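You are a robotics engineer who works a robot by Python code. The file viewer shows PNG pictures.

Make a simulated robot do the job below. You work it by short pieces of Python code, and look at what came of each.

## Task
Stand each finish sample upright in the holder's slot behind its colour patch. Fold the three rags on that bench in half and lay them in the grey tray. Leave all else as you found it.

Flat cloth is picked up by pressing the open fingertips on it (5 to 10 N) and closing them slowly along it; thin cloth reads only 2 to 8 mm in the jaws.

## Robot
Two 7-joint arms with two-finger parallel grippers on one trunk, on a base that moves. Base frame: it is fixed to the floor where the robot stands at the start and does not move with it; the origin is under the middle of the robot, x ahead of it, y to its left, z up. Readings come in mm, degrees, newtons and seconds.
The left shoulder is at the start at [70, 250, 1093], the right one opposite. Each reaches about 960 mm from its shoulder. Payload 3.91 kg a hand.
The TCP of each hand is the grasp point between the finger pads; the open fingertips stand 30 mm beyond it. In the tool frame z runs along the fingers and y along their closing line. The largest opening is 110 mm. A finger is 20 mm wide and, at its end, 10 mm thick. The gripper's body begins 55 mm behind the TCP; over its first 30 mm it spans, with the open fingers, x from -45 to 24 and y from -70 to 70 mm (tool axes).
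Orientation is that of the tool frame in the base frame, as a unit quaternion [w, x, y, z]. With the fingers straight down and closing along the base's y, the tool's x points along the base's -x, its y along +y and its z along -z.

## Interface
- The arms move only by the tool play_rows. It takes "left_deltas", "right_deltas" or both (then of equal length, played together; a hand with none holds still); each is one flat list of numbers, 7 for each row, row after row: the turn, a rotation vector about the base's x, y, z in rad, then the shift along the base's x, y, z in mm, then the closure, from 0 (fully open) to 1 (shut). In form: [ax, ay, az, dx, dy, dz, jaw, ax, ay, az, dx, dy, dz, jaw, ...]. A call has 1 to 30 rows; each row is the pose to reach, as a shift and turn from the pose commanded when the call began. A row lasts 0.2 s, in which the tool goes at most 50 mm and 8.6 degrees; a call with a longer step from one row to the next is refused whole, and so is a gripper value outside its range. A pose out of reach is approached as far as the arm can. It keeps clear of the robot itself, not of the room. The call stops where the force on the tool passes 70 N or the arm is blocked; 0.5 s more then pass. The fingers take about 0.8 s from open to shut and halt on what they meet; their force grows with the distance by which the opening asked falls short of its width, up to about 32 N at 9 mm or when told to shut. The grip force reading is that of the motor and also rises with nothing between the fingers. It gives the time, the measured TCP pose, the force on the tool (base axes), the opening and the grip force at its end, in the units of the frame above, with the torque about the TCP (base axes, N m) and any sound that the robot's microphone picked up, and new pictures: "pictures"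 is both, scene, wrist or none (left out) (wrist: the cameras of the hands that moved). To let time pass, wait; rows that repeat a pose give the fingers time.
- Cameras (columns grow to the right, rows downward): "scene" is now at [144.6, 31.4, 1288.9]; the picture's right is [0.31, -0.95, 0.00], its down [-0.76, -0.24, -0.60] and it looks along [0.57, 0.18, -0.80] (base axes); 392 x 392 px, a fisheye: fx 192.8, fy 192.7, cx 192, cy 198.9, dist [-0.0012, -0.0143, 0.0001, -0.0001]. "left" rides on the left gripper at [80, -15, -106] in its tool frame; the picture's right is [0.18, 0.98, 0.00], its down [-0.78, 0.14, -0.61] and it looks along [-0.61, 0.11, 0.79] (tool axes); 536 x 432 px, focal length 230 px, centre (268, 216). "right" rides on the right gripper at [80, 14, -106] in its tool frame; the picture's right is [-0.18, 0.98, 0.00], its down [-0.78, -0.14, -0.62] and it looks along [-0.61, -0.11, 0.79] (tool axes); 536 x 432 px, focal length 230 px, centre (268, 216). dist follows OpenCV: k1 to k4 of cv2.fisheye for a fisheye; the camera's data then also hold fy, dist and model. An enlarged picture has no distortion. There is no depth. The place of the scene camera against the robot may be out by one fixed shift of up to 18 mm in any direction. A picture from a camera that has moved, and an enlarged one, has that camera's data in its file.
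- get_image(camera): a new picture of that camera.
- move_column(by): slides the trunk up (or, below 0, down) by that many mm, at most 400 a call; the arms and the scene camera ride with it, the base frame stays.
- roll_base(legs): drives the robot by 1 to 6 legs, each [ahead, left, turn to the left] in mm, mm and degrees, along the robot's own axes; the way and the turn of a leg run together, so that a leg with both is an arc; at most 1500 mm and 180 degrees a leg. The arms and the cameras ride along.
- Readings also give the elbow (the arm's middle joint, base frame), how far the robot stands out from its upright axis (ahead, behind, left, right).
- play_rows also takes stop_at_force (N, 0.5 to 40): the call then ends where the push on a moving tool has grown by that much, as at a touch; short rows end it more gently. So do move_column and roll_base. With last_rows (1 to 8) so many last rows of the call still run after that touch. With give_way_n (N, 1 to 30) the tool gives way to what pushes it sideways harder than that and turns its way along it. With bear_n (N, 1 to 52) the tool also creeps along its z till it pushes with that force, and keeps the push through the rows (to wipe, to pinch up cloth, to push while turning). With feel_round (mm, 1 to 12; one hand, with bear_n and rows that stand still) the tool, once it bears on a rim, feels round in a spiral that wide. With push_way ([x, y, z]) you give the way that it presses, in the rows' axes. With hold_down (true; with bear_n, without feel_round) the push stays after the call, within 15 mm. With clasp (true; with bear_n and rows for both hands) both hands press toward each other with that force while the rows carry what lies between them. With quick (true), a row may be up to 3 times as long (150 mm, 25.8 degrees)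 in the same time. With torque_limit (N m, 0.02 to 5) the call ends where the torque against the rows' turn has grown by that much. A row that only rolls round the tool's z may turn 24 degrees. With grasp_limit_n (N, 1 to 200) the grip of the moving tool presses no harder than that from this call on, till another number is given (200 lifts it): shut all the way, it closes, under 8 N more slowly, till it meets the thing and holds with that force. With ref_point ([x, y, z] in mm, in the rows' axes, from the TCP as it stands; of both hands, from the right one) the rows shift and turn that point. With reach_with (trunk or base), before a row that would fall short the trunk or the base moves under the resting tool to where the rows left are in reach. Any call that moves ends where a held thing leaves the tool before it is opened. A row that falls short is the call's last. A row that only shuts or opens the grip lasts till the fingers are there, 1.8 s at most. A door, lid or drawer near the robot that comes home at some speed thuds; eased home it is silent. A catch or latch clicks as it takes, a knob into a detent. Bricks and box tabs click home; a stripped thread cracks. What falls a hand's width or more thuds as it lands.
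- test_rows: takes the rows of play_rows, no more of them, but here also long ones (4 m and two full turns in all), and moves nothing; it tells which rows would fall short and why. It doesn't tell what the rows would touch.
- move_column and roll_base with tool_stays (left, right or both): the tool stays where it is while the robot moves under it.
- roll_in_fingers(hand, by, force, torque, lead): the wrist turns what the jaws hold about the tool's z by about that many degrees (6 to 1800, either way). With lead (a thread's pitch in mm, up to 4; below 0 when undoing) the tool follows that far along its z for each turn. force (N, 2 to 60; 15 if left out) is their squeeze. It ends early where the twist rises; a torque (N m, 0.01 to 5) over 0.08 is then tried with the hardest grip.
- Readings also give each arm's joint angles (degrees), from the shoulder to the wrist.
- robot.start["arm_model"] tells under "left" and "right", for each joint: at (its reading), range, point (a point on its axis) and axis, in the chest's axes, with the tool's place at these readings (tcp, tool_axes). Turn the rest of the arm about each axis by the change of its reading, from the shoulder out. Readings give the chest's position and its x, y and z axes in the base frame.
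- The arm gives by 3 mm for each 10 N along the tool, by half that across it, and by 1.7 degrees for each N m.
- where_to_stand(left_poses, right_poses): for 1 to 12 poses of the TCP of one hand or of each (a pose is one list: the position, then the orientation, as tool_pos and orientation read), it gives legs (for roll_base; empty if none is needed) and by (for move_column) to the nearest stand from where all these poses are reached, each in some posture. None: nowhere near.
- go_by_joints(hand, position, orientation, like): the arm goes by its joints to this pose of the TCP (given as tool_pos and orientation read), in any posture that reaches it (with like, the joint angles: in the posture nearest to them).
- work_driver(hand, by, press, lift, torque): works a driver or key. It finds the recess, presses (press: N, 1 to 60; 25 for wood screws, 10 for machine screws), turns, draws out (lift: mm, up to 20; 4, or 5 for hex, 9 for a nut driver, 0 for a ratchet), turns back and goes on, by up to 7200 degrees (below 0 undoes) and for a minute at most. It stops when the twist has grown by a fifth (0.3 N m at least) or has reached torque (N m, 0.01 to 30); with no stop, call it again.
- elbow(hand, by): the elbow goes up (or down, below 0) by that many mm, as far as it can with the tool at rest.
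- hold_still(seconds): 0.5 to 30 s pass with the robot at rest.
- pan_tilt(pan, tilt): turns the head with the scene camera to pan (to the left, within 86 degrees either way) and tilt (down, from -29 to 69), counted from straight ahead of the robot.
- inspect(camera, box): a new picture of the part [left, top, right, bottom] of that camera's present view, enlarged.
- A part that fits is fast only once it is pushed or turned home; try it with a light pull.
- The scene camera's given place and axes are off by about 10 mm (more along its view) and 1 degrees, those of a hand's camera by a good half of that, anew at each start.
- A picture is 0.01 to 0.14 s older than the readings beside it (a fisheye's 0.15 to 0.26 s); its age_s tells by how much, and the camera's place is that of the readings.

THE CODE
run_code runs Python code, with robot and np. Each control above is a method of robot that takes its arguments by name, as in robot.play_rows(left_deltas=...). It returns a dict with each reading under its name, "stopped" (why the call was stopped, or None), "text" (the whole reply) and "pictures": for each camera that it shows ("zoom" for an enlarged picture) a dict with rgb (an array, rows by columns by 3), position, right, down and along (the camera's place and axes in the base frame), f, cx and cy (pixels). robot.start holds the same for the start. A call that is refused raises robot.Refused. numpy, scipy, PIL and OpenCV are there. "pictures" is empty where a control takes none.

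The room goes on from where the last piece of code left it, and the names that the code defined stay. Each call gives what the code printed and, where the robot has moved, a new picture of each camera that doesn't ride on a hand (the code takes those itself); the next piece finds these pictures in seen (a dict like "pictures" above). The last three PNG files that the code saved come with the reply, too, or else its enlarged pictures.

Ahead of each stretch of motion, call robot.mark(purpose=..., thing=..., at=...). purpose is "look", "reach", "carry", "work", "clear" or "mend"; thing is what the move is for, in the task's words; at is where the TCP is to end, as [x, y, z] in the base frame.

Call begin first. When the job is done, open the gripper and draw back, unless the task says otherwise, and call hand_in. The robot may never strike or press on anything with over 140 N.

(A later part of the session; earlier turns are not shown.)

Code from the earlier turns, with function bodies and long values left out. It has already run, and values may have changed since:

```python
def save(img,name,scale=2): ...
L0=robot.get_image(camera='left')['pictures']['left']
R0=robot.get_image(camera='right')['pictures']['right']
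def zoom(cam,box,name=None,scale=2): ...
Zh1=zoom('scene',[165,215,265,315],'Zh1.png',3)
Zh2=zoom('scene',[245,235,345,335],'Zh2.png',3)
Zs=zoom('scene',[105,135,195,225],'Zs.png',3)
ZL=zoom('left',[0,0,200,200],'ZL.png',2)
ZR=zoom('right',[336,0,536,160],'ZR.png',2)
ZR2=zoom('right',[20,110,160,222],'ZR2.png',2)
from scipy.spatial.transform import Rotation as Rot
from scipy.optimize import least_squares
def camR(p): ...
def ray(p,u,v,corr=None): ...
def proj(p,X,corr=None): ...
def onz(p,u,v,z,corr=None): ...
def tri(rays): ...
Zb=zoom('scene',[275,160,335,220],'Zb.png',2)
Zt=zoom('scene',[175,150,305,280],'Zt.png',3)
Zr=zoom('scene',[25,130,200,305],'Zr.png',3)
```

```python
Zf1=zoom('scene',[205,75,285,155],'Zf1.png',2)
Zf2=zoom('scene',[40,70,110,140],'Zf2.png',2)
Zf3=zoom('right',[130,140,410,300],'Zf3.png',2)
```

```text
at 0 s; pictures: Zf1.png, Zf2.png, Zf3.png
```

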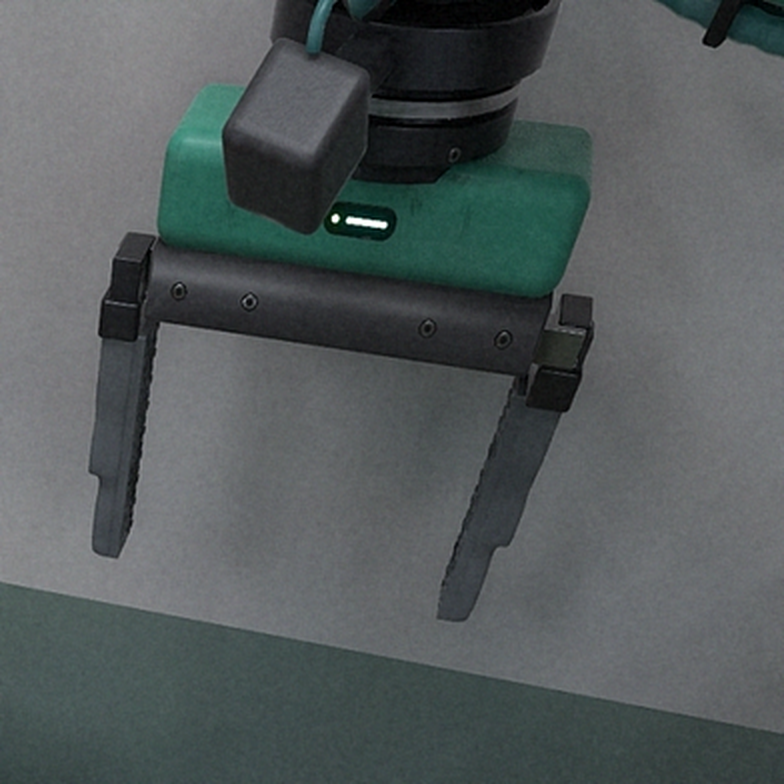

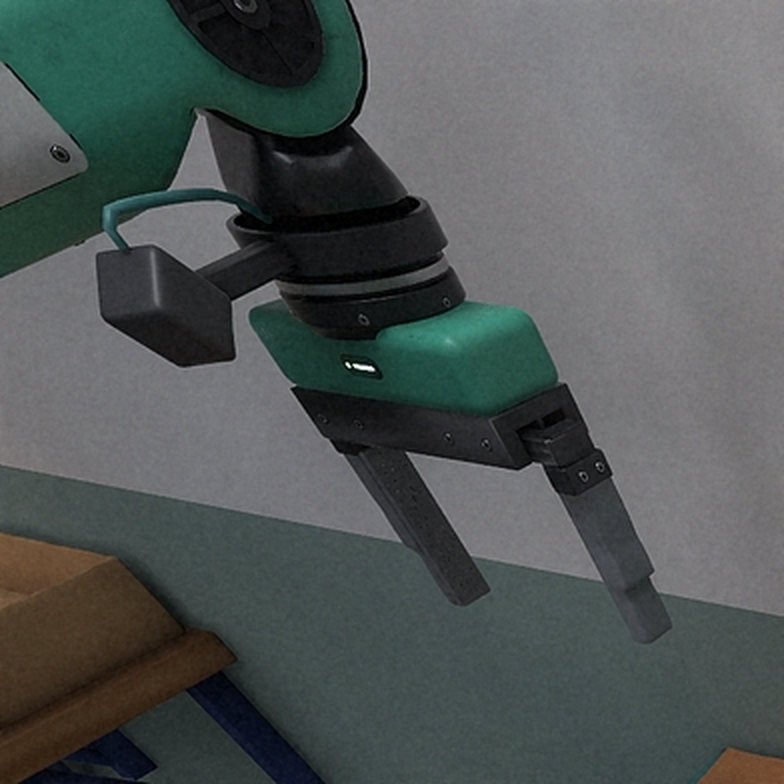

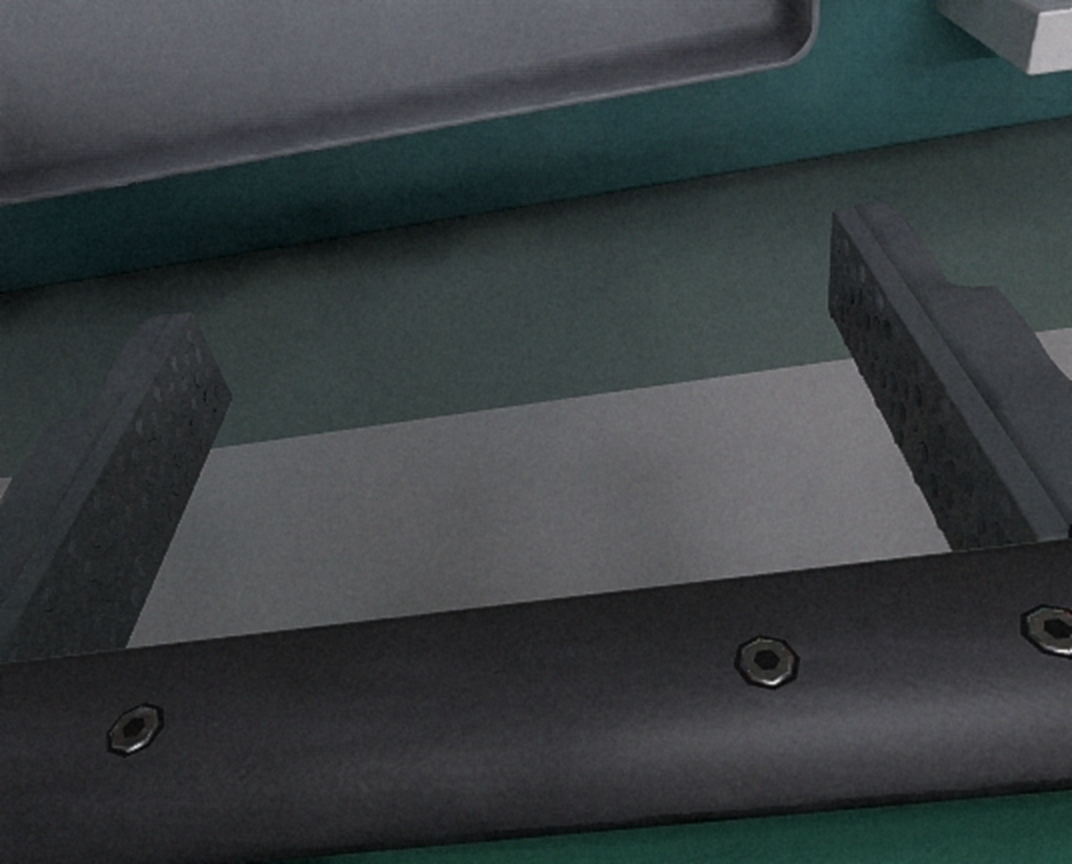

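```python
st=robot.start
def q2R(q): return Rot.from_quat([q[1],q[2],q[3],q[0]]).as_matrix()
def R2q(R):
    q=Rot.from_matrix(R).as_quat(); return [float(q[3]),float(q[0]),float(q[1]),float(q[2])]
names=['white','beige','pink','red','black','grey','green','yellow','brown','blue']
# (picture, camera, scale): {name: (tops, bottoms)}
obs=[(Zs,'S',3,{
 'beige':([(565,168),(730,163),(728,203),(559,207)],[(757,408)]),
 'white':([(929,207),(1083,244),(1061,283),(902,245)],[(920,448),(1063,486),(1086,450)]),
 'pink':([(427,425),(563,331),(606,359),(470,453)],[(653,560)]),
 'red':([(754,403),(805,371),(924,459),(874,491)],[(786,602),(896,688),(941,657)]),
 'black':([(135,597),(331,550),(340,595),(143,645)],[(242,838),(418,793)]),
 'grey':([(420,677),(566,563),(616,596),(469,711)],[(491,868),(536,899),(665,791)]),
 'green':([(679,763),(786,627),(848,651),(745,788)],[(724,947),(781,973),(876,843)])}),
(Zh1,'S',3,{'yellow':([(451,77),(629,133),(613,194),(428,136)],[]),'brown':([(763,170),(960,190),(963,257),(765,236)],[(881,373)])}),
(Zb,'S',2,{'blue':([(331,270),(367,256),(472,350),(436,366)],[(222,412),(311,501)])}),
(ZL,'L',2,{'pink':([(343,345),(421,385),(399,546),(326,511)],[(504,311),(559,344),(536,478)]),
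 'white':([(32,675),(208,704),(222,756),(55,728)],[(228,591),(358,618),(369,663)]),
 'beige':([(388,735),(524,709),(553,759),(422,785)],[(624,621),(646,665)]),
 'red':([(149,467),(146,522)],[(170,316),(332,412)]),
 'black':([(294,65),(364,154),(505,27)],[(648,58),(537,156)]),
 'grey':([(120,177),(24,128)],[(335,172)])}),
(ZR,'R',2,{'red':([(498,124),(711,221),(797,94)],[(305,137),(355,33),(476,212)]),
 'white':([(351,591),(587,557),(561,648),(333,680)],[(219,515),(207,587),(400,487)]),
 'beige':([(866,515),(864,595)],[(630,451),(633,517),(845,337)])}),
(ZR2,'R',2,{'blue':([(293,470),(272,538),(553,680),(582,616)],[(556,296),(785,431)])})]
# tool-frame features: (pic,cam,scale,hand,kind,px)
tobs=[(Zf3,'R',2,'R',(10,-55,30),(191,313)),(Zf3,'R',2,'R',(-10,-55,30),(232,396)),(Zf3,'R',2,'R',(10,55,30),(834,211)),(Zf3,'R',2,'R',(-10,55,30),(829,312)),
 (L0,'L',2,'L',(10,-55,30),(376,327)),(L0,'L',2,'L',(-10,-55,30),(378,378)),(L0,'L',2,'L',(10,55,30),(693,378)),(L0,'L',2,'L',(-10,55,30),(675,418)),
 (Zf1,'S',2,'R',(10,55,30),(119,557)),(Zf1,'S',2,'R',(10,-55,30),(438,619)),
 (Zf2,'S',2,'L',(10,55,30),(461,605)),(Zf2,'S',2,'L',(-10,55,30),(490,593))]
for pic,cam,hand,pts in [(R0,'R','R',[(208,608),(331,596),(660,560),(812,544)]),(L0,'L','L',[(278,517),(412,531),(706,564),(816,575)]),
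   (Zf1,'S','R',[(504,339),(427,327),(250,301),(179,291)]),(Zf2,'S','L',[(486,443),(448,438),(359,424),(322,419)])]:
    for i,pt in enumerate(pts): tobs.append((pic,cam,2,hand,i,pt))
hp={'L':(np.array(st['left_tool_pos']),q2R(st['left_orientation'])),'R':(np.array(st['right_tool_pos']),q2R(st['right_orientation']))}
def boxc(x,y,a,w,t,z):
    e=np.array([-np.sin(a),np.cos(a)]);n=np.array([np.cos(a),np.sin(a)])
    return np.array([[*(np.array([x,y])+i*w/2*e+j*t/2*n),z] for i,j in [(1,1),(-1,1),(-1,-1),(1,-1)]])
init=[]
for n in names:
    for pic,cam,s,d in obs:
        if n in d and len(d[n][0])==4:
            P=np.array([onz(pic,u/s,v/s,895) for u,v in d[n][0]]); c=P.mean(0)
            e1=P[1]-P[0]+P[2]-P[3]; e2=P[2]-P[1]+P[3]-P[0]
            e=e1 if np.linalg.norm(e1)>np.linalg.norm(e2) else e2
            a=np.arctan2(-e[0],e[1]); a=(a+np.pi/2)%np.pi-np.pi/2
            init+= [c[0],c[1],a]; break
def unpack(x):
    return dict(S=x[0:6],L=x[6:12],R=x[12:18],hL=x[18:24],hR=x[24:30],dim=x[30:34],scr=x[34:38],tip=x[38:40],box=x[40:70].reshape(10,3))
def W2nom(U,cam,X):
    # true world -> told world of the hand that carries the camera
    if cam=='S': return X
    h=U['h'+cam]; p=hp[cam][0]
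    return (X-p-h[:3])@Rot.from_rotvec(h[3:]).as_matrix()+p
assoc={}
def res(x,first=False,verbose=False):
    U=unpack(x); w,t,h,z0=U['dim']; r=[]
    for k,(pic,cam,s,d) in enumerate(obs):
        for n,(tp,bt) in d.items():
            b=U['box'][names.index(n)]
            for lv,(pts,z) in enumerate(((tp,z0+h),(bt,z0))):
                if not pts: continue
                pr=proj(pic,W2nom(U,cam,boxc(*b,w,t,z)),U[cam]); pts=np.array(pts)/s
                if first:
                    if lv==0:
                        import itertools
                        best=None
                        for perm in itertools.permutations(range(4),len(pts)):
                            e=pr[list(perm)]-pts; c=((e-e.mean(0))**2).sum()+0.1*(e**2).sum()
                            if best is None or c<best[0]: best=(c,list(perm),e.mean(0))
                        assoc[k,n,lv]=best[1]; off=best[2]
                    else:
                        assoc[k,n,lv]=[int(np.argmin(np.linalg.norm(pr-off-p,axis=1))) for p in pts]
                e=pr[assoc[k,n,lv]]-pts
                if verbose: print(k,n,lv,e.round(1).tolist())
                r+=list(e.ravel()/0.8)
    sx,y1,y2,sz=U['scr']
    for pic,cam,s,hand,kind,px in tobs:
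        if isinstance(kind,int): T=np.array([sx,[-y1,-y2,y2,y1][kind],sz]); sg=0.7
        else: T=np.array([kind[0]*U['tip'][0]/10,kind[1],U['tip'][1]]); sg=1.5
        p,R=hp[hand]; h=U['h'+hand]
        X=p+h[:3]+Rot.from_rotvec(h[3:]).as_matrix()@R@T
        e=proj(pic,W2nom(U,cam,X[None]),U[cam])[0]-np.array(px)/s
        if verbose: print(cam,hand,kind,e)
        r+=list(e/sg)
    r+=list(U['S'][:3]/10)+list(U['S'][3:]/0.012)
    for c in 'LR':
        r+=list(U[c][:3]/4)+list(U[c][3:]/0.008)+list(U['h'+c][:3]/2.0)+list(U['h'+c][3:]/0.004)
    r+=[(U['tip'][0]-10)/1,(U['tip'][1]-30)/0.5]
    return np.array(r)
x0=np.r_[np.zeros(30),45,18,73,822,20,50,28,-60,10,30,init]
res(x0,True)
sol=least_squares(res,x0,loss='soft_l1',x_scale='jac'); res(sol.x,True); sol=least_squares(res,sol.x,loss='soft_l1',x_scale='jac')
U0=unpack(sol.x); res(sol.x,verbose=True)
for k in ['S','L','R','hL','hR']: print(k,U0[k][:3],np.degrees(U0[k][3:]).round(2))
print(U0['dim'],U0['scr'],U0['tip'])
for n,b in zip(names,U0['box']): print(n,b[:2],round(np.degrees(b[2]),1))
cov=np.linalg.inv(sol.jac.T@sol.jac); print(np.sqrt(np.diag(cov))[30:46])
```

```text
0 beige 0 [[0.5, 0.0], [0.1, 0.5], [-0.5, 0.2], [0.3, 0.1]]
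0 beige 1 [[1.2, -0.4]]
0 white 0 [[-0.4, 0.2], [-0.3, 0.5], [-0.7, 0.5], [0.2, 0.1]]
0 white 1 [[0.4, -0.0], [0.2, 0.1], [-0.4, -0.7]]
0 pink 0 [[-0.6, -0.8], [-0.7, -0.4], [0.1, -0.2], [0.2, 0.1]]
0 pink 1 [[0.1, -0.2]]
0 red 0 [[-0.3, -0.1], [-0.1, -0.2], [0.0, -0.4], [-0.6, 0.5]]
0 red 1 [[0.4, 0.2], [-0.1, 0.6], [0.4, -0.4]]
0 black 0 [[-0.2, -0.4], [-0.3, -0.3], [0.2, 1.3], [-0.5, 0.9]]
0 black 1 [[-0.2, 0.5], [0.3, -0.0]]
0 grey 0 [[-0.3, -0.4], [-0.2, 0.1], [-0.1, 0.1], [0.3, 0.3]]
0 grey 1 [[-0.0, -0.5], [0.4, 0.6], [0.3, -0.3]]
0 green 0 [[-0.3, -0.5], [-0.1, -0.3], [0.3, 0.0], [-0.5, 0.3]]
0 green 1 [[0.1, 0.3], [0.7, 0.3], [-0.0, -0.2]]
1 yellow 0 [[-0.2, 0.1], [0.0, -0.0], [-0.3, -0.0], [0.6, -0.0]]
1 brown 0 [[0.4, -0.1], [-1.3, 0.1], [0.1, 0.1], [0.6, -0.0]]
1 brown 1 [[-0.3, 0.0]]
2 blue 0 [[-0.6, 0.1], [1.0, 0.4], [1.0, 0.2], [-1.2, -0.5]]
2 blue 1 [[0.0, -1.0], [-0.2, 0.1]]
3 pink 0 [[0.3, -0.1], [-0.4, 0.4], [-0.3, -0.4], [1.1, 0.1]]
3 pink 1 [[-1.4, -0.4], [0.6, 0.0], [-1.8, 0.0]]
3 white 0 [[0.8, -0.1], [-2.8, 0.4], [0.1, -0.7], [2.2, -0.7]]
3 white 1 [[-4.0, -0.4], [-0.0, -0.6], [0.7, -0.9]]
3 beige 0 [[-0.1, 0.1], [-1.2, 0.3], [-0.2, 0.2], [0.4, -0.9]]
3 beige 1 [[0.2, 0.1], [0.8, 0.3]]
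3 red 0 [[0.2, 0.8], [-1.4, 0.8]]
3 red 1 [[-0.2, -0.6], [1.2, 0.5]]
3 black 0 [[-1.1, 0.0], [0.2, 0.7], [0.6, -0.2]]
3 black 1 [[0.4, -0.1], [-3.4, 1.0]]
3 grey 0 [[-0.5, -0.2], [1.0, -0.6]]
3 grey 1 [[-0.1, 1.3]]
4 red 0 [[-1.6, 0.1], [0.9, -0.6], [-0.5, 0.4]]
4 red 1 [[-0.3, -0.2], [-0.1, -0.1], [2.7, -0.3]]
4 white 0 [[0.6, 0.9], [-0.4, 1.4], [-1.3, -0.1], [0.7, -0.9]]
4 white 1 [[-1.1, 0.2], [-0.2, 0.3], [2.3, 0.3]]
4 beige 0 [[0.4, 0.1], [0.4, -0.0]]
4 beige 1 [[-1.0, -0.3], [0.2, 0.1], [-0.1, -0.1]]
5 blue 0 [[-0.1, -0.2], [0.1, 0.3], [0.2, -0.8], [-0.8, 0.6]]
5 blue 1 [[0.0, 0.4], [0.3, -0.7]]
R R (10, -55, 30) [-0.2 -0.4]
R R (-10, -55, 30) [0.  0.8]
R R (10, 55, 30) [-0.8 -0.5]
R R (-10, 55, 30) [-0.4 -1.3]
L L (10, -55, 30) [0.5 0.7]
L L (-10, -55, 30) [ 0.5 -0.1]
L L (10, 55, 30) [ 0.2 -0.4]
L L (-10, 55, 30) [-0.2  1. ]
S R (10, 55, 30) [ 0.2 -0.1]
S R (10, -55, 30) [-0.6 -1.6]
S L (10, 55, 30) [ 1.1 -0.1]
S L (-10, 55, 30) [-0.1 -2.3]
R R 0 [0.3 0.3]
R R 1 [-0.1 -0.3]
R R 2 [0.  0.1]
R R 3 [ 0.2 -0.1]
L L 0 [-0.3  0. ]
L L 1 [0.1 0.3]
L L 2 [ 0.1 -0.4]
L L 3 [ 0.1 -0. ]
S R 0 [-0.4 -0.2]
S R 1 [0.2 0.2]
S R 2 [0.2 0.2]
S R 3 [ 0.4 -0.1]
S L 0 [0.  0.6]
S L 1 [-0.   0.1]
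S L 2 [-0.1 -0.1]
S L 3 [ 0.5 -0.5]
S [0.3 4.8 8.3] [-0.4  0.2 -0.6]
L [-0.9  2.5 -6.1] [0.4 0.1 0.5]
R [ 3.5 -2.8  2.3] [-0.6  0.3  0. ]
hL [-1.5 -1.6 -1.6] [ 0.   0.3 -0.1]
hR [1.4 1.6 2.4] [ 0.3 -0.3 -0.1]
[ 44.6  16.9  73.1 819.6] [ 22.7  45.4  24.8 -62.5] [ 9.5 30. ]
white [594.4 215.6] -2.1
beige [587.6 313.3] 20.9
pink [503.5 308.5] 69.0
red [515.9 227.1] -26.2
black [419.9 336.7] 38.2
grey [430.  269.8] 69.9
green [428.9 208.2] 81.8
yellow [354.7  42.4] -1.4
brown [359.4 -35.9] 11.6
blue [ 607.3 -214.5] -50.0
[0.3 0.1 0.5 3.  0.7 0.3 0.2 0.7 0.3 0.5 2.2 2.1 0.  2.2 2.1 0. ]
at 0 s; pictures: none, as the robot has not moved
```

```python
cS=U0['S'].copy(); cL=U0['L'].copy(); cR=U0['R'].copy(); ZB=820.
def S(p,pts,z,s=3,c=None): return np.array([onz(p,u/s,v/s,z,cS if c is None else c) for u,v in pts])
print('orange',S(Zr,[(723,168),(527,347),(794,429)],ZB+1), S(L0,[(737,95),(617,417)],ZB+2,2,cL),S(ZR,[(876,638)],ZB-1,2,cR))
print('red',S(Zr,[(521,356),(795,441),(578,724),(254,600)],ZB+1))
print('cream',S(Zr,[(815,441),(1138,540),(999,887),(599,735)],ZB+1))
print('tray bottom',S(Zt,[(72,565),(940,810)],ZB))
for z in (845,850,855): print('tray rim',z,S(Zt,[(212,148),(990,322),(1004,772),(56,510)],z))
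print('tray rim R',S(R0,[(688,245),(232,326)],848,2,cR))
print('bench far edge',S(Zb,[(611,437),(0,297)],ZB,2),S(ZR2,[(316,652)],ZB-2,2,cR),S(L0,[(622,419)],ZB+2,2,cL))
print('bench right edge',S(Zh2,[(617,0),(693,345),(826,935)],ZB))
print('tab',S(Zh1,[(175,524),(143,617),(214,640),(238,547)],ZB+2))
for z in (850,860,870,880): print('upper',z,S(Zh1,[(340,232),(237,537),(380,295),(581,360),(564,438),(360,372)],z).tolist().__repr__()[:0],S(Zh1,[(340,232),(237,537),(380,295),(581,360),(564,438),(360,372)],z)[:,:2].round(1).tolist(),S(Zh2,[(765,373),(828,623)],z)[:,:2].round(1).tolist())
for z in (830,840,850): print('lower',z,S(Zh1,[(238,575),(121,925),(279,648),(485,725),(466,815),(256,738)],z)[:,:2].round(1).tolist(),S(Zh2,[(753,622),(815,922)],z)[:,:2].round(1).tolist())
Zk1=zoom('scene',[290,100,392,240],'Zk1.png',2)
Zk2=zoom('scene',[300,240,392,350],'Zk2.png',2)
```

```text
orange [[646.5 614.2 821. ]
 [398.  616.1 821. ]
 [394.5 373.  821. ]] [[400.5 620.3 822. ]
 [648.9 617.5 822. ]] [[640.1 361.6 819. ]]
red [[388.9 613.4 821. ]
 [385.4 366.2 821. ]
 [173.9 371.5 821. ]
 [172.6 615.6 821. ]]
cream [[389.9 352.6 821. ]
 [386.9 106.6 821. ]
 [174.5 111.3 821. ]
 [172.6 356.  821. ]]
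tray bottom [[ 403.7  135.9  820. ]
 [ 405.9 -169.6  820. ]]
tray rim 845 [[ 608.7  143.5  845. ]
 [ 611.6 -178.6  845. ]
 [ 411.6 -178.2  845. ]
 [ 409.5  143.4  845. ]]
tray rim 850 [[ 603.4  142.2  850. ]
 [ 606.3 -176.2  850. ]
 [ 408.5 -175.8  850. ]
 [ 406.4  142.1  850. ]]
tray rim 855 [[ 598.1  140.9  855. ]
 [ 600.9 -173.8  855. ]
 [ 405.4 -173.4  855. ]
 [ 403.4  140.8  855. ]]
tray rim R [[ 598.7  141.2  848. ]
 [ 600.7 -180.6  848. ]]
bench far edge [[ 650.5 -328.2  820. ]
 [ 651.1 -112.9  820. ]] [[ 649.6 -333.   818. ]] [[650.4 622.8 822. ]]
bench right edge [[ 516.1 -328.7  820. ]
 [ 352.1 -328.6  820. ]
 [ 177.  -329.4  820. ]]
tab [[261.3 101.2 822. ]
 [238.6 100.8 822. ]
 [239.1  82.9 822. ]
 [261.   84.6 822. ]]
upper 850  [[335.4, 82.8], [256.0, 82.3], [322.5, 68.2], [322.0, 16.6], [302.0, 16.1], [302.1, 67.0]] [[336.4, -328.7], [258.0, -328.5]]
upper 860  [[331.0, 81.6], [253.4, 81.2], [318.4, 67.3], [317.9, 17.0], [298.4, 16.5], [298.4, 66.2]] [[331.9, -320.3], [255.4, -320.1]]
upper 870  [[326.6, 80.4], [250.9, 80.0], [314.2, 66.4], [313.8, 17.3], [294.7, 16.8], [294.8, 65.4]] [[327.5, -311.9], [252.8, -311.7]]
upper 880  [[322.2, 79.2], [248.3, 78.8], [310.1, 65.6], [309.7, 17.7], [291.1, 17.2], [291.2, 64.6]] [[323.1, -303.5], [250.2, -303.3]]
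lower 830 [[252.9, 81.5], [177.3, 81.2], [240.6, 67.0], [239.7, 17.2], [220.7, 16.5], [220.9, 65.8]] [[255.4, -320.4], [178.4, -319.2]]
lower 840 [[250.5, 80.4], [176.6, 80.1], [238.5, 66.2], [237.6, 17.5], [219.1, 16.8], [219.2, 65.0]] [[253.0, -312.6], [177.7, -311.4]]
lower 850 [[248.2, 79.3], [175.9, 79.0], [236.4, 65.4], [235.5, 17.8], [217.4, 17.1], [217.5, 64.3]] [[250.5, -304.8], [177.0, -303.6]]
at 0 s; pictures: Zk1.png, Zk2.png
```

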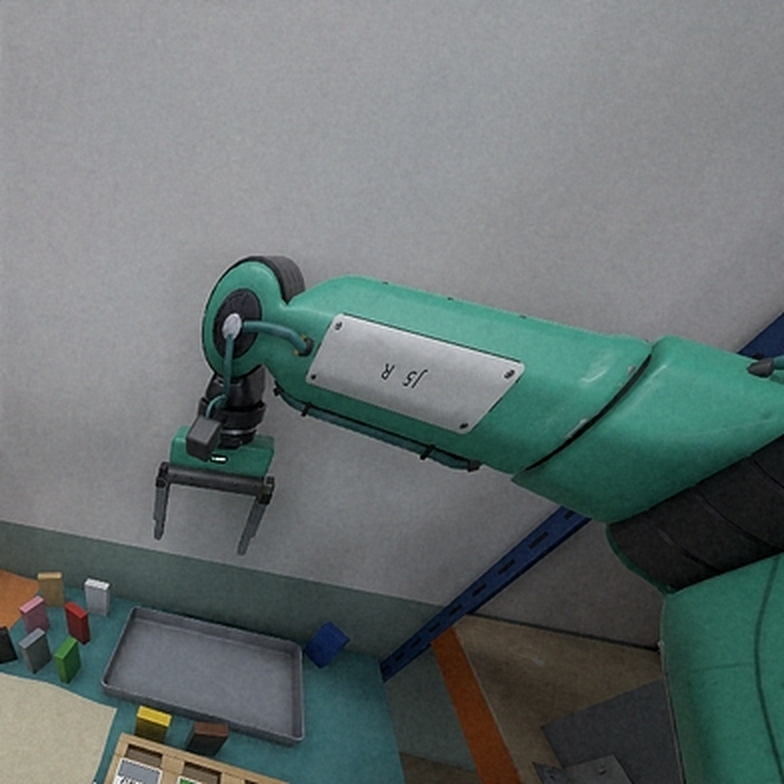

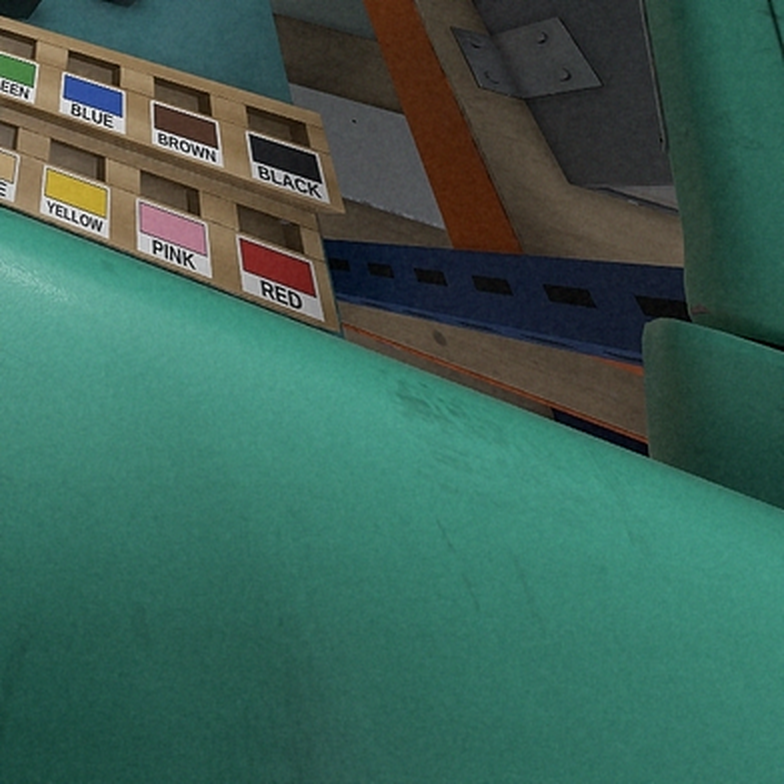

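```python
def az(p,u,v,c):
    o,d=ray(p,u,v,c); return o[:2],d[:2]/np.linalg.norm(d[:2])
def x2(a,b):
    t=np.linalg.solve(np.array([a[1],-b[1]]).T,b[0]-a[0]); return a[0]+t[0]*a[1]
print('far post holes',x2(az(Zb,729/2,437/2,cS),az(ZR2,90/2,668/2,cR)), x2(az(Zb,652/2,502/2,cS),az(ZR2,218/2,580/2,cR)))
for pt in [(400,243),(600,262),(400,312),(600,352),(490,285),(565,295)]:
    o,d=az(Zk2,pt[0]/2,pt[1]/2,cS); print(pt,[ (o+d*(y-o[1])/d[1]).round(0).tolist() for y in (-450,-550,-650)])
# wall: top of the green dado
for s_,l_ in [((0,582),None)]: pass
def Rdown(yaw):  # yaw 0: closing along base y, camera toward the robot
    return Rot.from_euler('z',yaw,degrees=True).as_matrix()@np.diag([-1.,1,-1])
def pose(p,yaw): return [float(v) for v in p]+R2q(Rdown(yaw))
for hand in ('left','right'):
  for nm,p in [('white slot',(229,41,900)),('beige slot',(229,-39,900)),('red slot',(229,-279,900)),('grey slot',(308,41,930)),('black slot',(308,-279,930)),('beige',(588,313,880)),('blue',(607,-214,880))]:
    for yaw in (0,90,-90):
        r=robot.where_to_stand(**{hand+'_poses':[pose(p,yaw)]})
        print(hand,nm,yaw,r['text'].replace('\n',' ')[:150])
```

```text
far post holes [ 629.8 -342.7] [ 629.7 -342.7]
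(400, 243) [[272.0, -450.0], [298.0, -550.0], [324.0, -650.0]]
(600, 262) [[270.0, -450.0], [295.0, -550.0], [321.0, -650.0]]
(400, 312) [[218.0, -450.0], [233.0, -550.0], [248.0, -650.0]]
(600, 352) [[219.0, -450.0], [234.0, -550.0], [250.0, -650.0]]
(490, 285) [[248.0, -450.0], [269.0, -550.0], [291.0, -650.0]]
(565, 295) [[248.0, -450.0], [269.0, -550.0], [291.0, -650.0]]
left white slot 0 legs: [[-75.0, 0.0, 0.0]] by: 0.0
left white slot 90 legs: [] by: -100.0
left white slot -90 legs: [] by: -100.0
left beige slot 0 legs: [[-75.0, 0.0, 0.0]] by: 0.0
left beige slot 90 legs: [] by: 0.0
left beige slot -90 legs: [] by: 0.0
left red slot 0 legs: [[0.0, 0.0, -15.0]] by: 0.0
left red slot 90 legs: [[0.0, 0.0, -15.0]] by: 0.0
left red slot -90 legs: [[0.0, 0.0, -15.0]] by: 0.0
left grey slot 0 legs: [] by: 0.0
left grey slot 90 legs: [] by: 0.0
left grey slot -90 legs: [] by: 0.0
left black slot 0 legs: [] by: 100.0
left black slot 90 legs: [] by: 100.0
left black slot -90 legs: [] by: 100.0
left beige 0 legs: [] by: 0.0
left beige 90 legs: [] by: 0.0
left beige -90 legs: [] by: 0.0
left blue 0 legs: [[150.0, 0.0, 0.0]] by: 100.0
left blue 90 legs: [[150.0, 0.0, 0.0]] by: 100.0
left blue -90 legs: [[150.0, 0.0, 0.0]] by: 100.0
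right white slot 0 legs: [[-75.0, 0.0, 0.0]] by: 0.0
right white slot 90 legs: [] by: 0.0
right white slot -90 legs: [] by: 0.0
right beige slot 0 legs: [[-75.0, 0.0, 0.0]] by: 0.0
right beige slot 90 legs: [] by: 100.0
right beige slot -90 legs: [] by: 100.0
right red slot 0 legs: [[-150.0, 0.0, 0.0]] by: 0.0
right red slot 90 legs: [[-150.0, 0.0, 0.0]] by: 0.0
right red slot -90 legs: [[-150.0, 0.0, 0.0]] by: 0.0
right grey slot 0 legs: [] by: 0.0
right grey slot 90 legs: [] by: 0.0
right grey slot -90 legs: [] by: 0.0
right black slot 0 legs: [[-75.0, 0.0, 0.0]] by: 0.0
right black slot 90 legs: [[-75.0, 0.0, 0.0]] by: 0.0
right black slot -90 legs: [[-75.0, 0.0, 0.0]] by: 0.0
right beige 0 legs: [[75.0, 150.0, 0.0]] by: 0.0
right beige 90 legs: [[75.0, 150.0, 0.0]] by: 0.0
right beige -90 legs: [[75.0, 150.0, 0.0]] by: 0.0
right blue 0 legs: [] by: 0.0
right blue 90 legs: [] by: 0.0
right blue -90 legs: [] by: 0.0
at 0 s; pictures: scene
```

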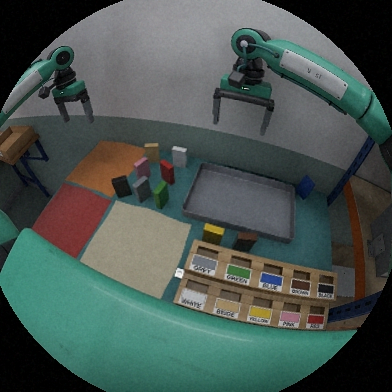

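```python
def yplane(p,pts,s,c):
    # line parallel to y seen in a picture: returns (x,z) origin and direction
    ds=[ray(p,u/s,v/s,c) for u,v in pts]; o=ds[0][0]
    d=np.mean([np.array([d[0],d[2]])/np.hypot(d[0],d[2]) for _,d in ds],0)
    return np.array([o[0],o[2]]),d
a=yplane(Zf1,[(0,582),(784,734)],2,cS); b=yplane(R0,[(0,498),(1072,349)],2,cR); c=yplane(L0,[(0,454),(1072,577)],2,cL)
print('dado top (x,z)',x2(a,b),x2(a,c))
fl=yplane(L0,[(690,250),(985,304)],2,cL); print('floor line',fl[0]+fl[1]*(0-fl[0][1])/fl[1][1])
def onvert(p,u,v,c,xy):
    o,d=ray(p,u,v,c); t=np.dot(np.array(xy)-o[:2],d[:2])/np.dot(d[:2],d[:2]); return o+t*d
print('far holes',[onvert(Zb,u/2,v/2,cS,(630,-343))[2] for u,v in [(729,437),(652,502)]],[onvert(ZR2,u/2,v/2,cR,(630,-343))[2] for u,v in [(90,668),(218,580)]])
def ony(p,u,v,y,c):
    o,d=ray(p,u,v,c); return o+d*(y-o[1])/d[1]
print('near holes',np.array([ony(Zk2,u/2,v/2,-343,cS) for u,v in [(380,270),(430,277),(492,285),(568,295)]]))
print('post edges',np.array([ony(Zk2,u/2,v/2,-343,cS) for u,v in [(400,243),(600,262),(400,312),(600,352),(680,268)]]))
print('orange beam',np.array([ony(Zh2,u/3,v/3,-350,cS) for u,v in [(846,0),(1098,710),(968,0),(1176,500)]]))
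def onx(p,u,v,x,c,s):
    o,d=ray(p,u/s,v/s,c); return o+d*(x-o[0])/d[0]
print('side shelf',[onx(Zr,u,v,680,cS,3) for u,v in [(290,80),(395,235),(415,420)]],[onx(L0,u,v,680,cL,2) for u,v in [(990,285),(1000,380)]])
Zl=zoom('scene',[0,100,80,220],'Zl.png',2)
```

```text
dado top (x,z) [644.4 955.1] [662.9 943.1]
floor line [677.7   0. ]
far holes [np.float64(850.3572261340387), np.float64(812.9078201088607)] [np.float64(851.3732520985116), np.float64(816.1244181372792)]
near holes [[ 225.5 -343.   850.8]
 [ 225.3 -343.   888.2]
 [ 225.5 -343.   926.1]
 [ 225.6 -343.   962.9]]
post edges [[ 244.  -343.   873.8]
 [ 242.2 -343.   984. ]
 [ 201.8 -343.   857.6]
 [ 202.8 -343.   965.2]
 [ 242.4 -343.  1012.6]]
orange beam [[ 476.4 -350.   905.9]
 [ 245.4 -350.   903.5]
 [ 453.9 -350.   947.1]
 [ 294.6 -350.   943.7]]
side shelf [array([ 680. , 1261.9,  773.8]), array([ 680. , 1345.6,  521.8]), array([ 680. , 1960.3, -176.7])] [array([ 680. , 2046.8, -292.9]), array([ 680. , 1363.7,  490.7])]
at 0 s; pictures: Zl.png
```

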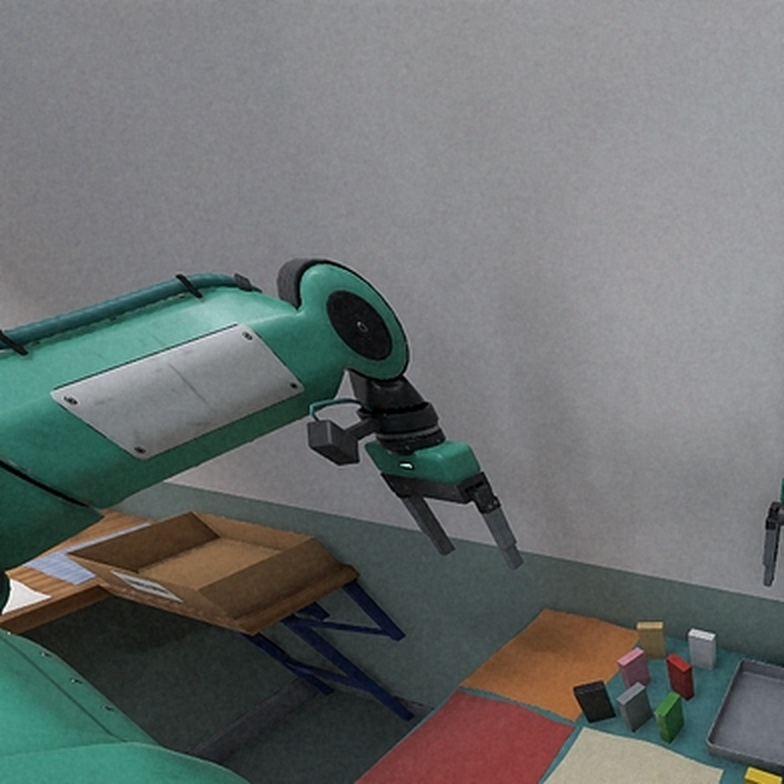

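```python
robot.mark(purpose='reach',thing='finish samples',at=[424,364,1052])
r=robot.roll_base(legs=[[-150,320,0]])
print(r['text'])
```

```text
clock: 2.4
left_tool_pos: [348.6, 828.9, 1060.8]
left_orientation: [0.002, -0.003, 1.0, -0.001]
left_force: [0.2, -0.5, 0.4]
left_moment: [0.06, 0.03, 0.0]
left_width: 110.1
left_gripper_force: 0.1
left_joint angles: [140.4, 75.8, -125.0, 101.2, 103.6, -101.3, 23.4]
left_elbow: [2.9, 952.8, 1173.1]
right_tool_pos: [426.5, 360.8, 1051.8]
right_orientation: [-0.004, -0.002, 1.0, -0.003]
right_force: [0.3, 0.0, -0.3]
right_moment: [0.0, 0.04, 0.0]
right_width: 110.1
right_gripper_force: 0.1
right_joint angles: [104.9, 10.9, -87.3, 83.8, -75.8, 97.2, -106.1]
right_elbow: [303.8, 13.0, 1194.9]
trunk travel left (down, up): [-528.0, 412.0]
robot x, y, heading: [-148.2, 319.5, 0.1]
stands out: [630.0, 290.0, 710.0, 370.0]
chest position: [-144.3, 320.1, 1092.4]
chest axes: [[1.0, -0.0005, -0.0041], [0.0005, 1.0, -0.001], [0.0041, 0.001, 1.0]]
head pan, tilt: [17.8, 52.8]
at 2 s; pictures: scene
```

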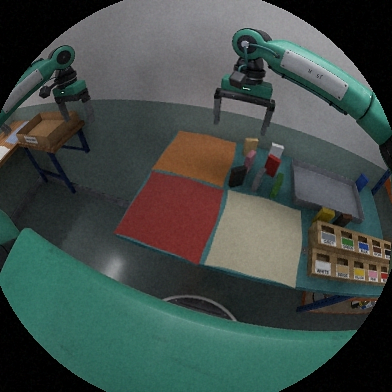

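```python
rA=r
Zr_b=zoom('scene',[110,125,310,325],'Zr_b.png',3)
Zs_b=zoom('scene',[222,130,297,205],'Zs_b.png',3)
Zh_b=zoom('scene',[300,200,380,290])
R1=robot.get_image(camera='right')['pictures']['right']; save(R1['rgb'],'R1.png')
robot.mark(purpose='look',thing='holder',at=[426,361,1052])
r=robot.pan_tilt(pan=-25,tilt=48)
print(r['text']); rB=r
print({k:v for k,v in r['pictures']['scene'].items() if k!='rgb'})
```

```text
clock: 3.9
left_tool_pos: [348.0, 830.6, 1060.1]
left_orientation: [0.002, -0.003, 1.0, -0.002]
left_force: [0.2, -0.3, 0.1]
left_moment: [0.04, 0.01, 0.0]
left_width: 110.1
left_gripper_force: 0.0
left_joint angles: [140.4, 75.9, -125.1, 101.2, 103.6, -101.3, 23.4]
left_elbow: [2.9, 952.8, 1173.1]
right_tool_pos: [425.7, 362.1, 1052.6]
right_orientation: [-0.004, -0.002, 1.0, -0.003]
right_force: [0.0, -0.4, -0.4]
right_moment: [0.05, 0.0, 0.0]
right_width: 110.1
right_gripper_force: 0.1
right_joint angles: [104.9, 10.7, -87.3, 83.8, -75.8, 97.2, -106.0]
right_elbow: [304.1, 14.1, 1195.8]
trunk travel left (down, up): [-528.0, 412.0]
robot x, y, heading: [-148.1, 319.4, 0.1]
stands out: [620.0, 290.0, 710.0, 370.0]
chest position: [-144.7, 320.8, 1092.3]
chest axes: [[1.0, -0.0006, -0.0036], [0.0006, 1.0, -0.0019], [0.0036, 0.0019, 1.0]]
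head pan, tilt: [-25.0, 48.0]
{'position': array([  -2.4,  278.5, 1297.2]), 'right': array([-0.4, -0.9,  0. ]), 'down': array([-0.7,  0.3, -0.7]), 'along': array([ 0.6, -0.3, -0.7]), 'f': 192.8, 'cx': 192.0, 'cy': 198.9, 'fy': 192.7, 'dist': array([-0., -0.,  0., -0.]), 'model': 'fisheye', 'age_s': 0.185}
at 4 s; pictures: scene, Zr_b.png, Zs_b.png, R1.png
```

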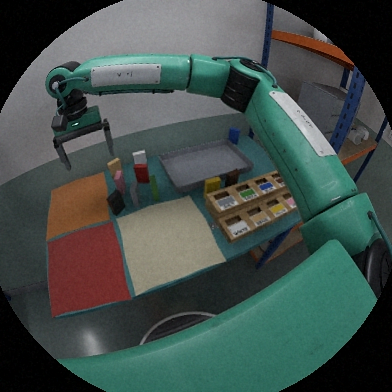

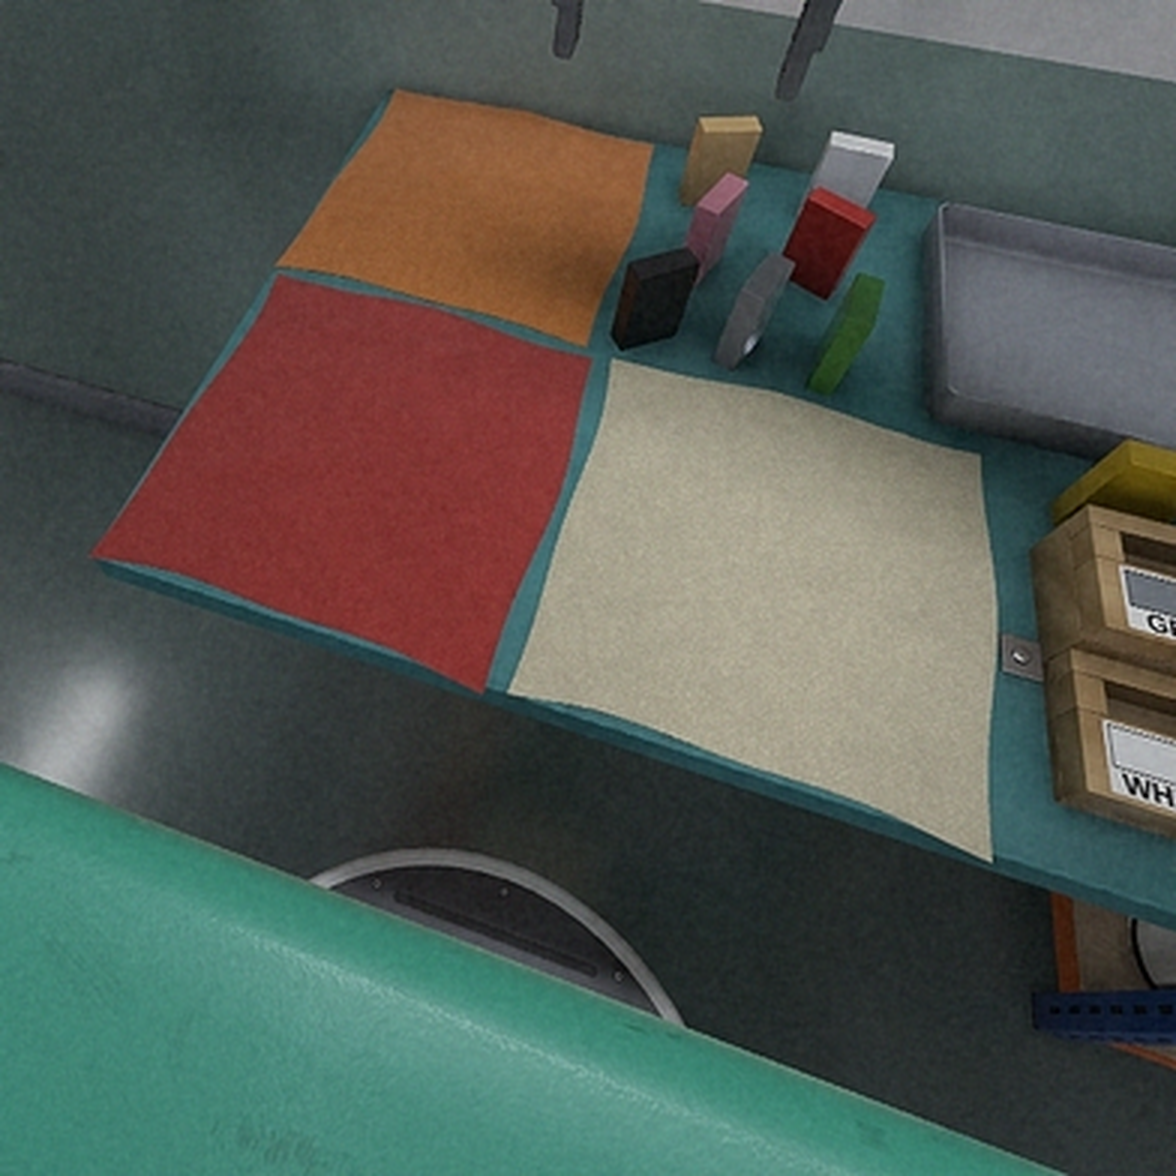

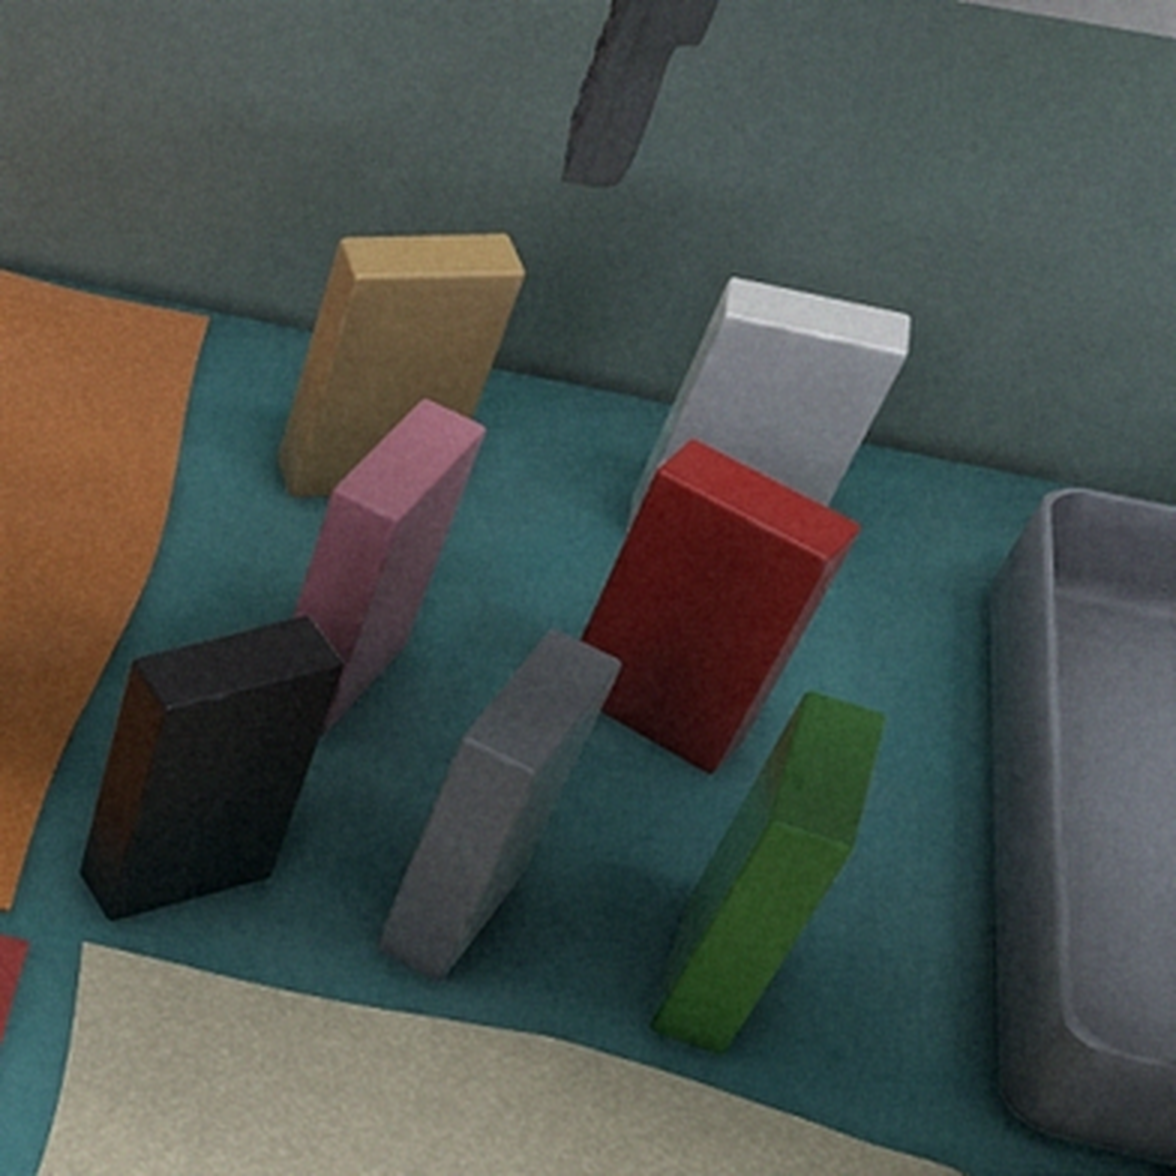

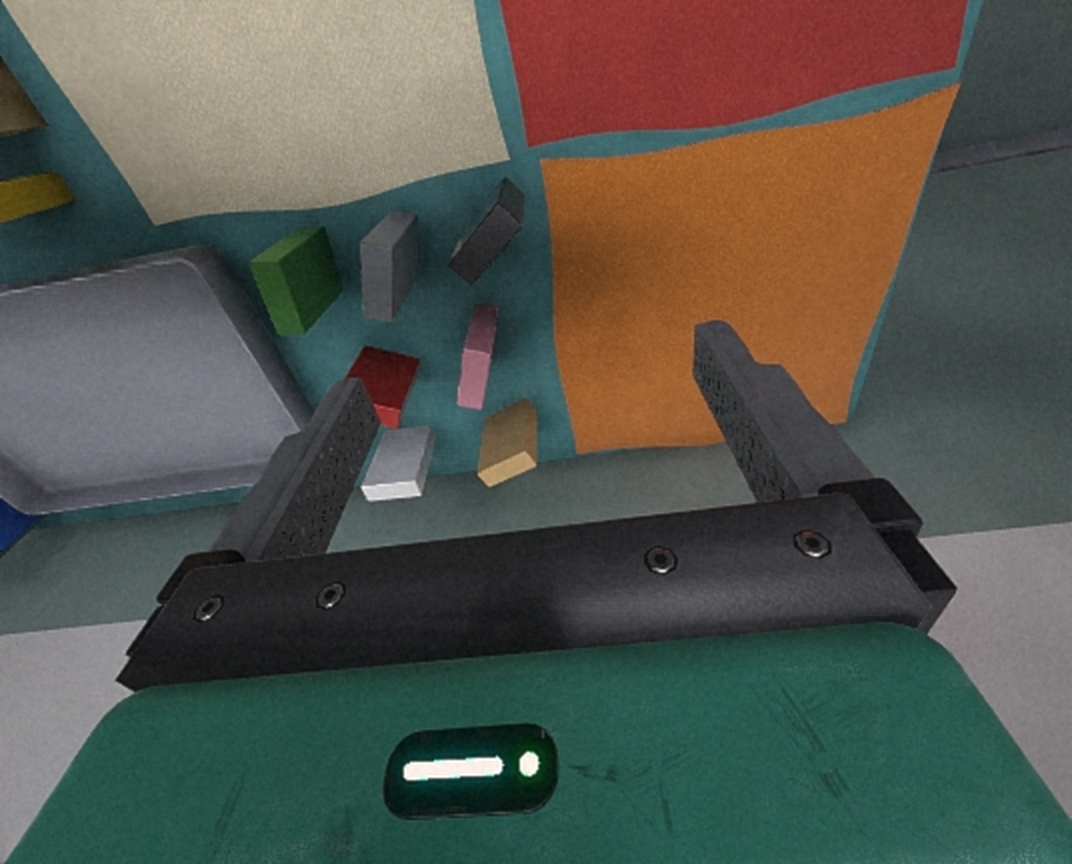

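```python
Zh_c=zoom('scene',[195,155,305,255],'Zh_c.png',3)
ZR1=zoom('right',[110,80,300,255],'ZR1.png',2)
save(Zh_b['rgb'],'Zh_b.png',3)
Zs_c=zoom('scene',[95,140,175,220])
print({k:v for k,v in ZR1.items() if k!='rgb'})
```

```text
{'position': array([ 346.8,  376. , 1158.1]), 'right': array([ 0.2,  1. , -0. ]), 'down': array([ 0.8, -0.1,  0.6]), 'along': array([ 0.6, -0.1, -0.8]), 'f': 566.7, 'cx': 423.5, 'cy': 335.7, 'age_s': 0.108}
at 4 s; pictures: Zh_c.png, ZR1.png, Zh_b.png
```

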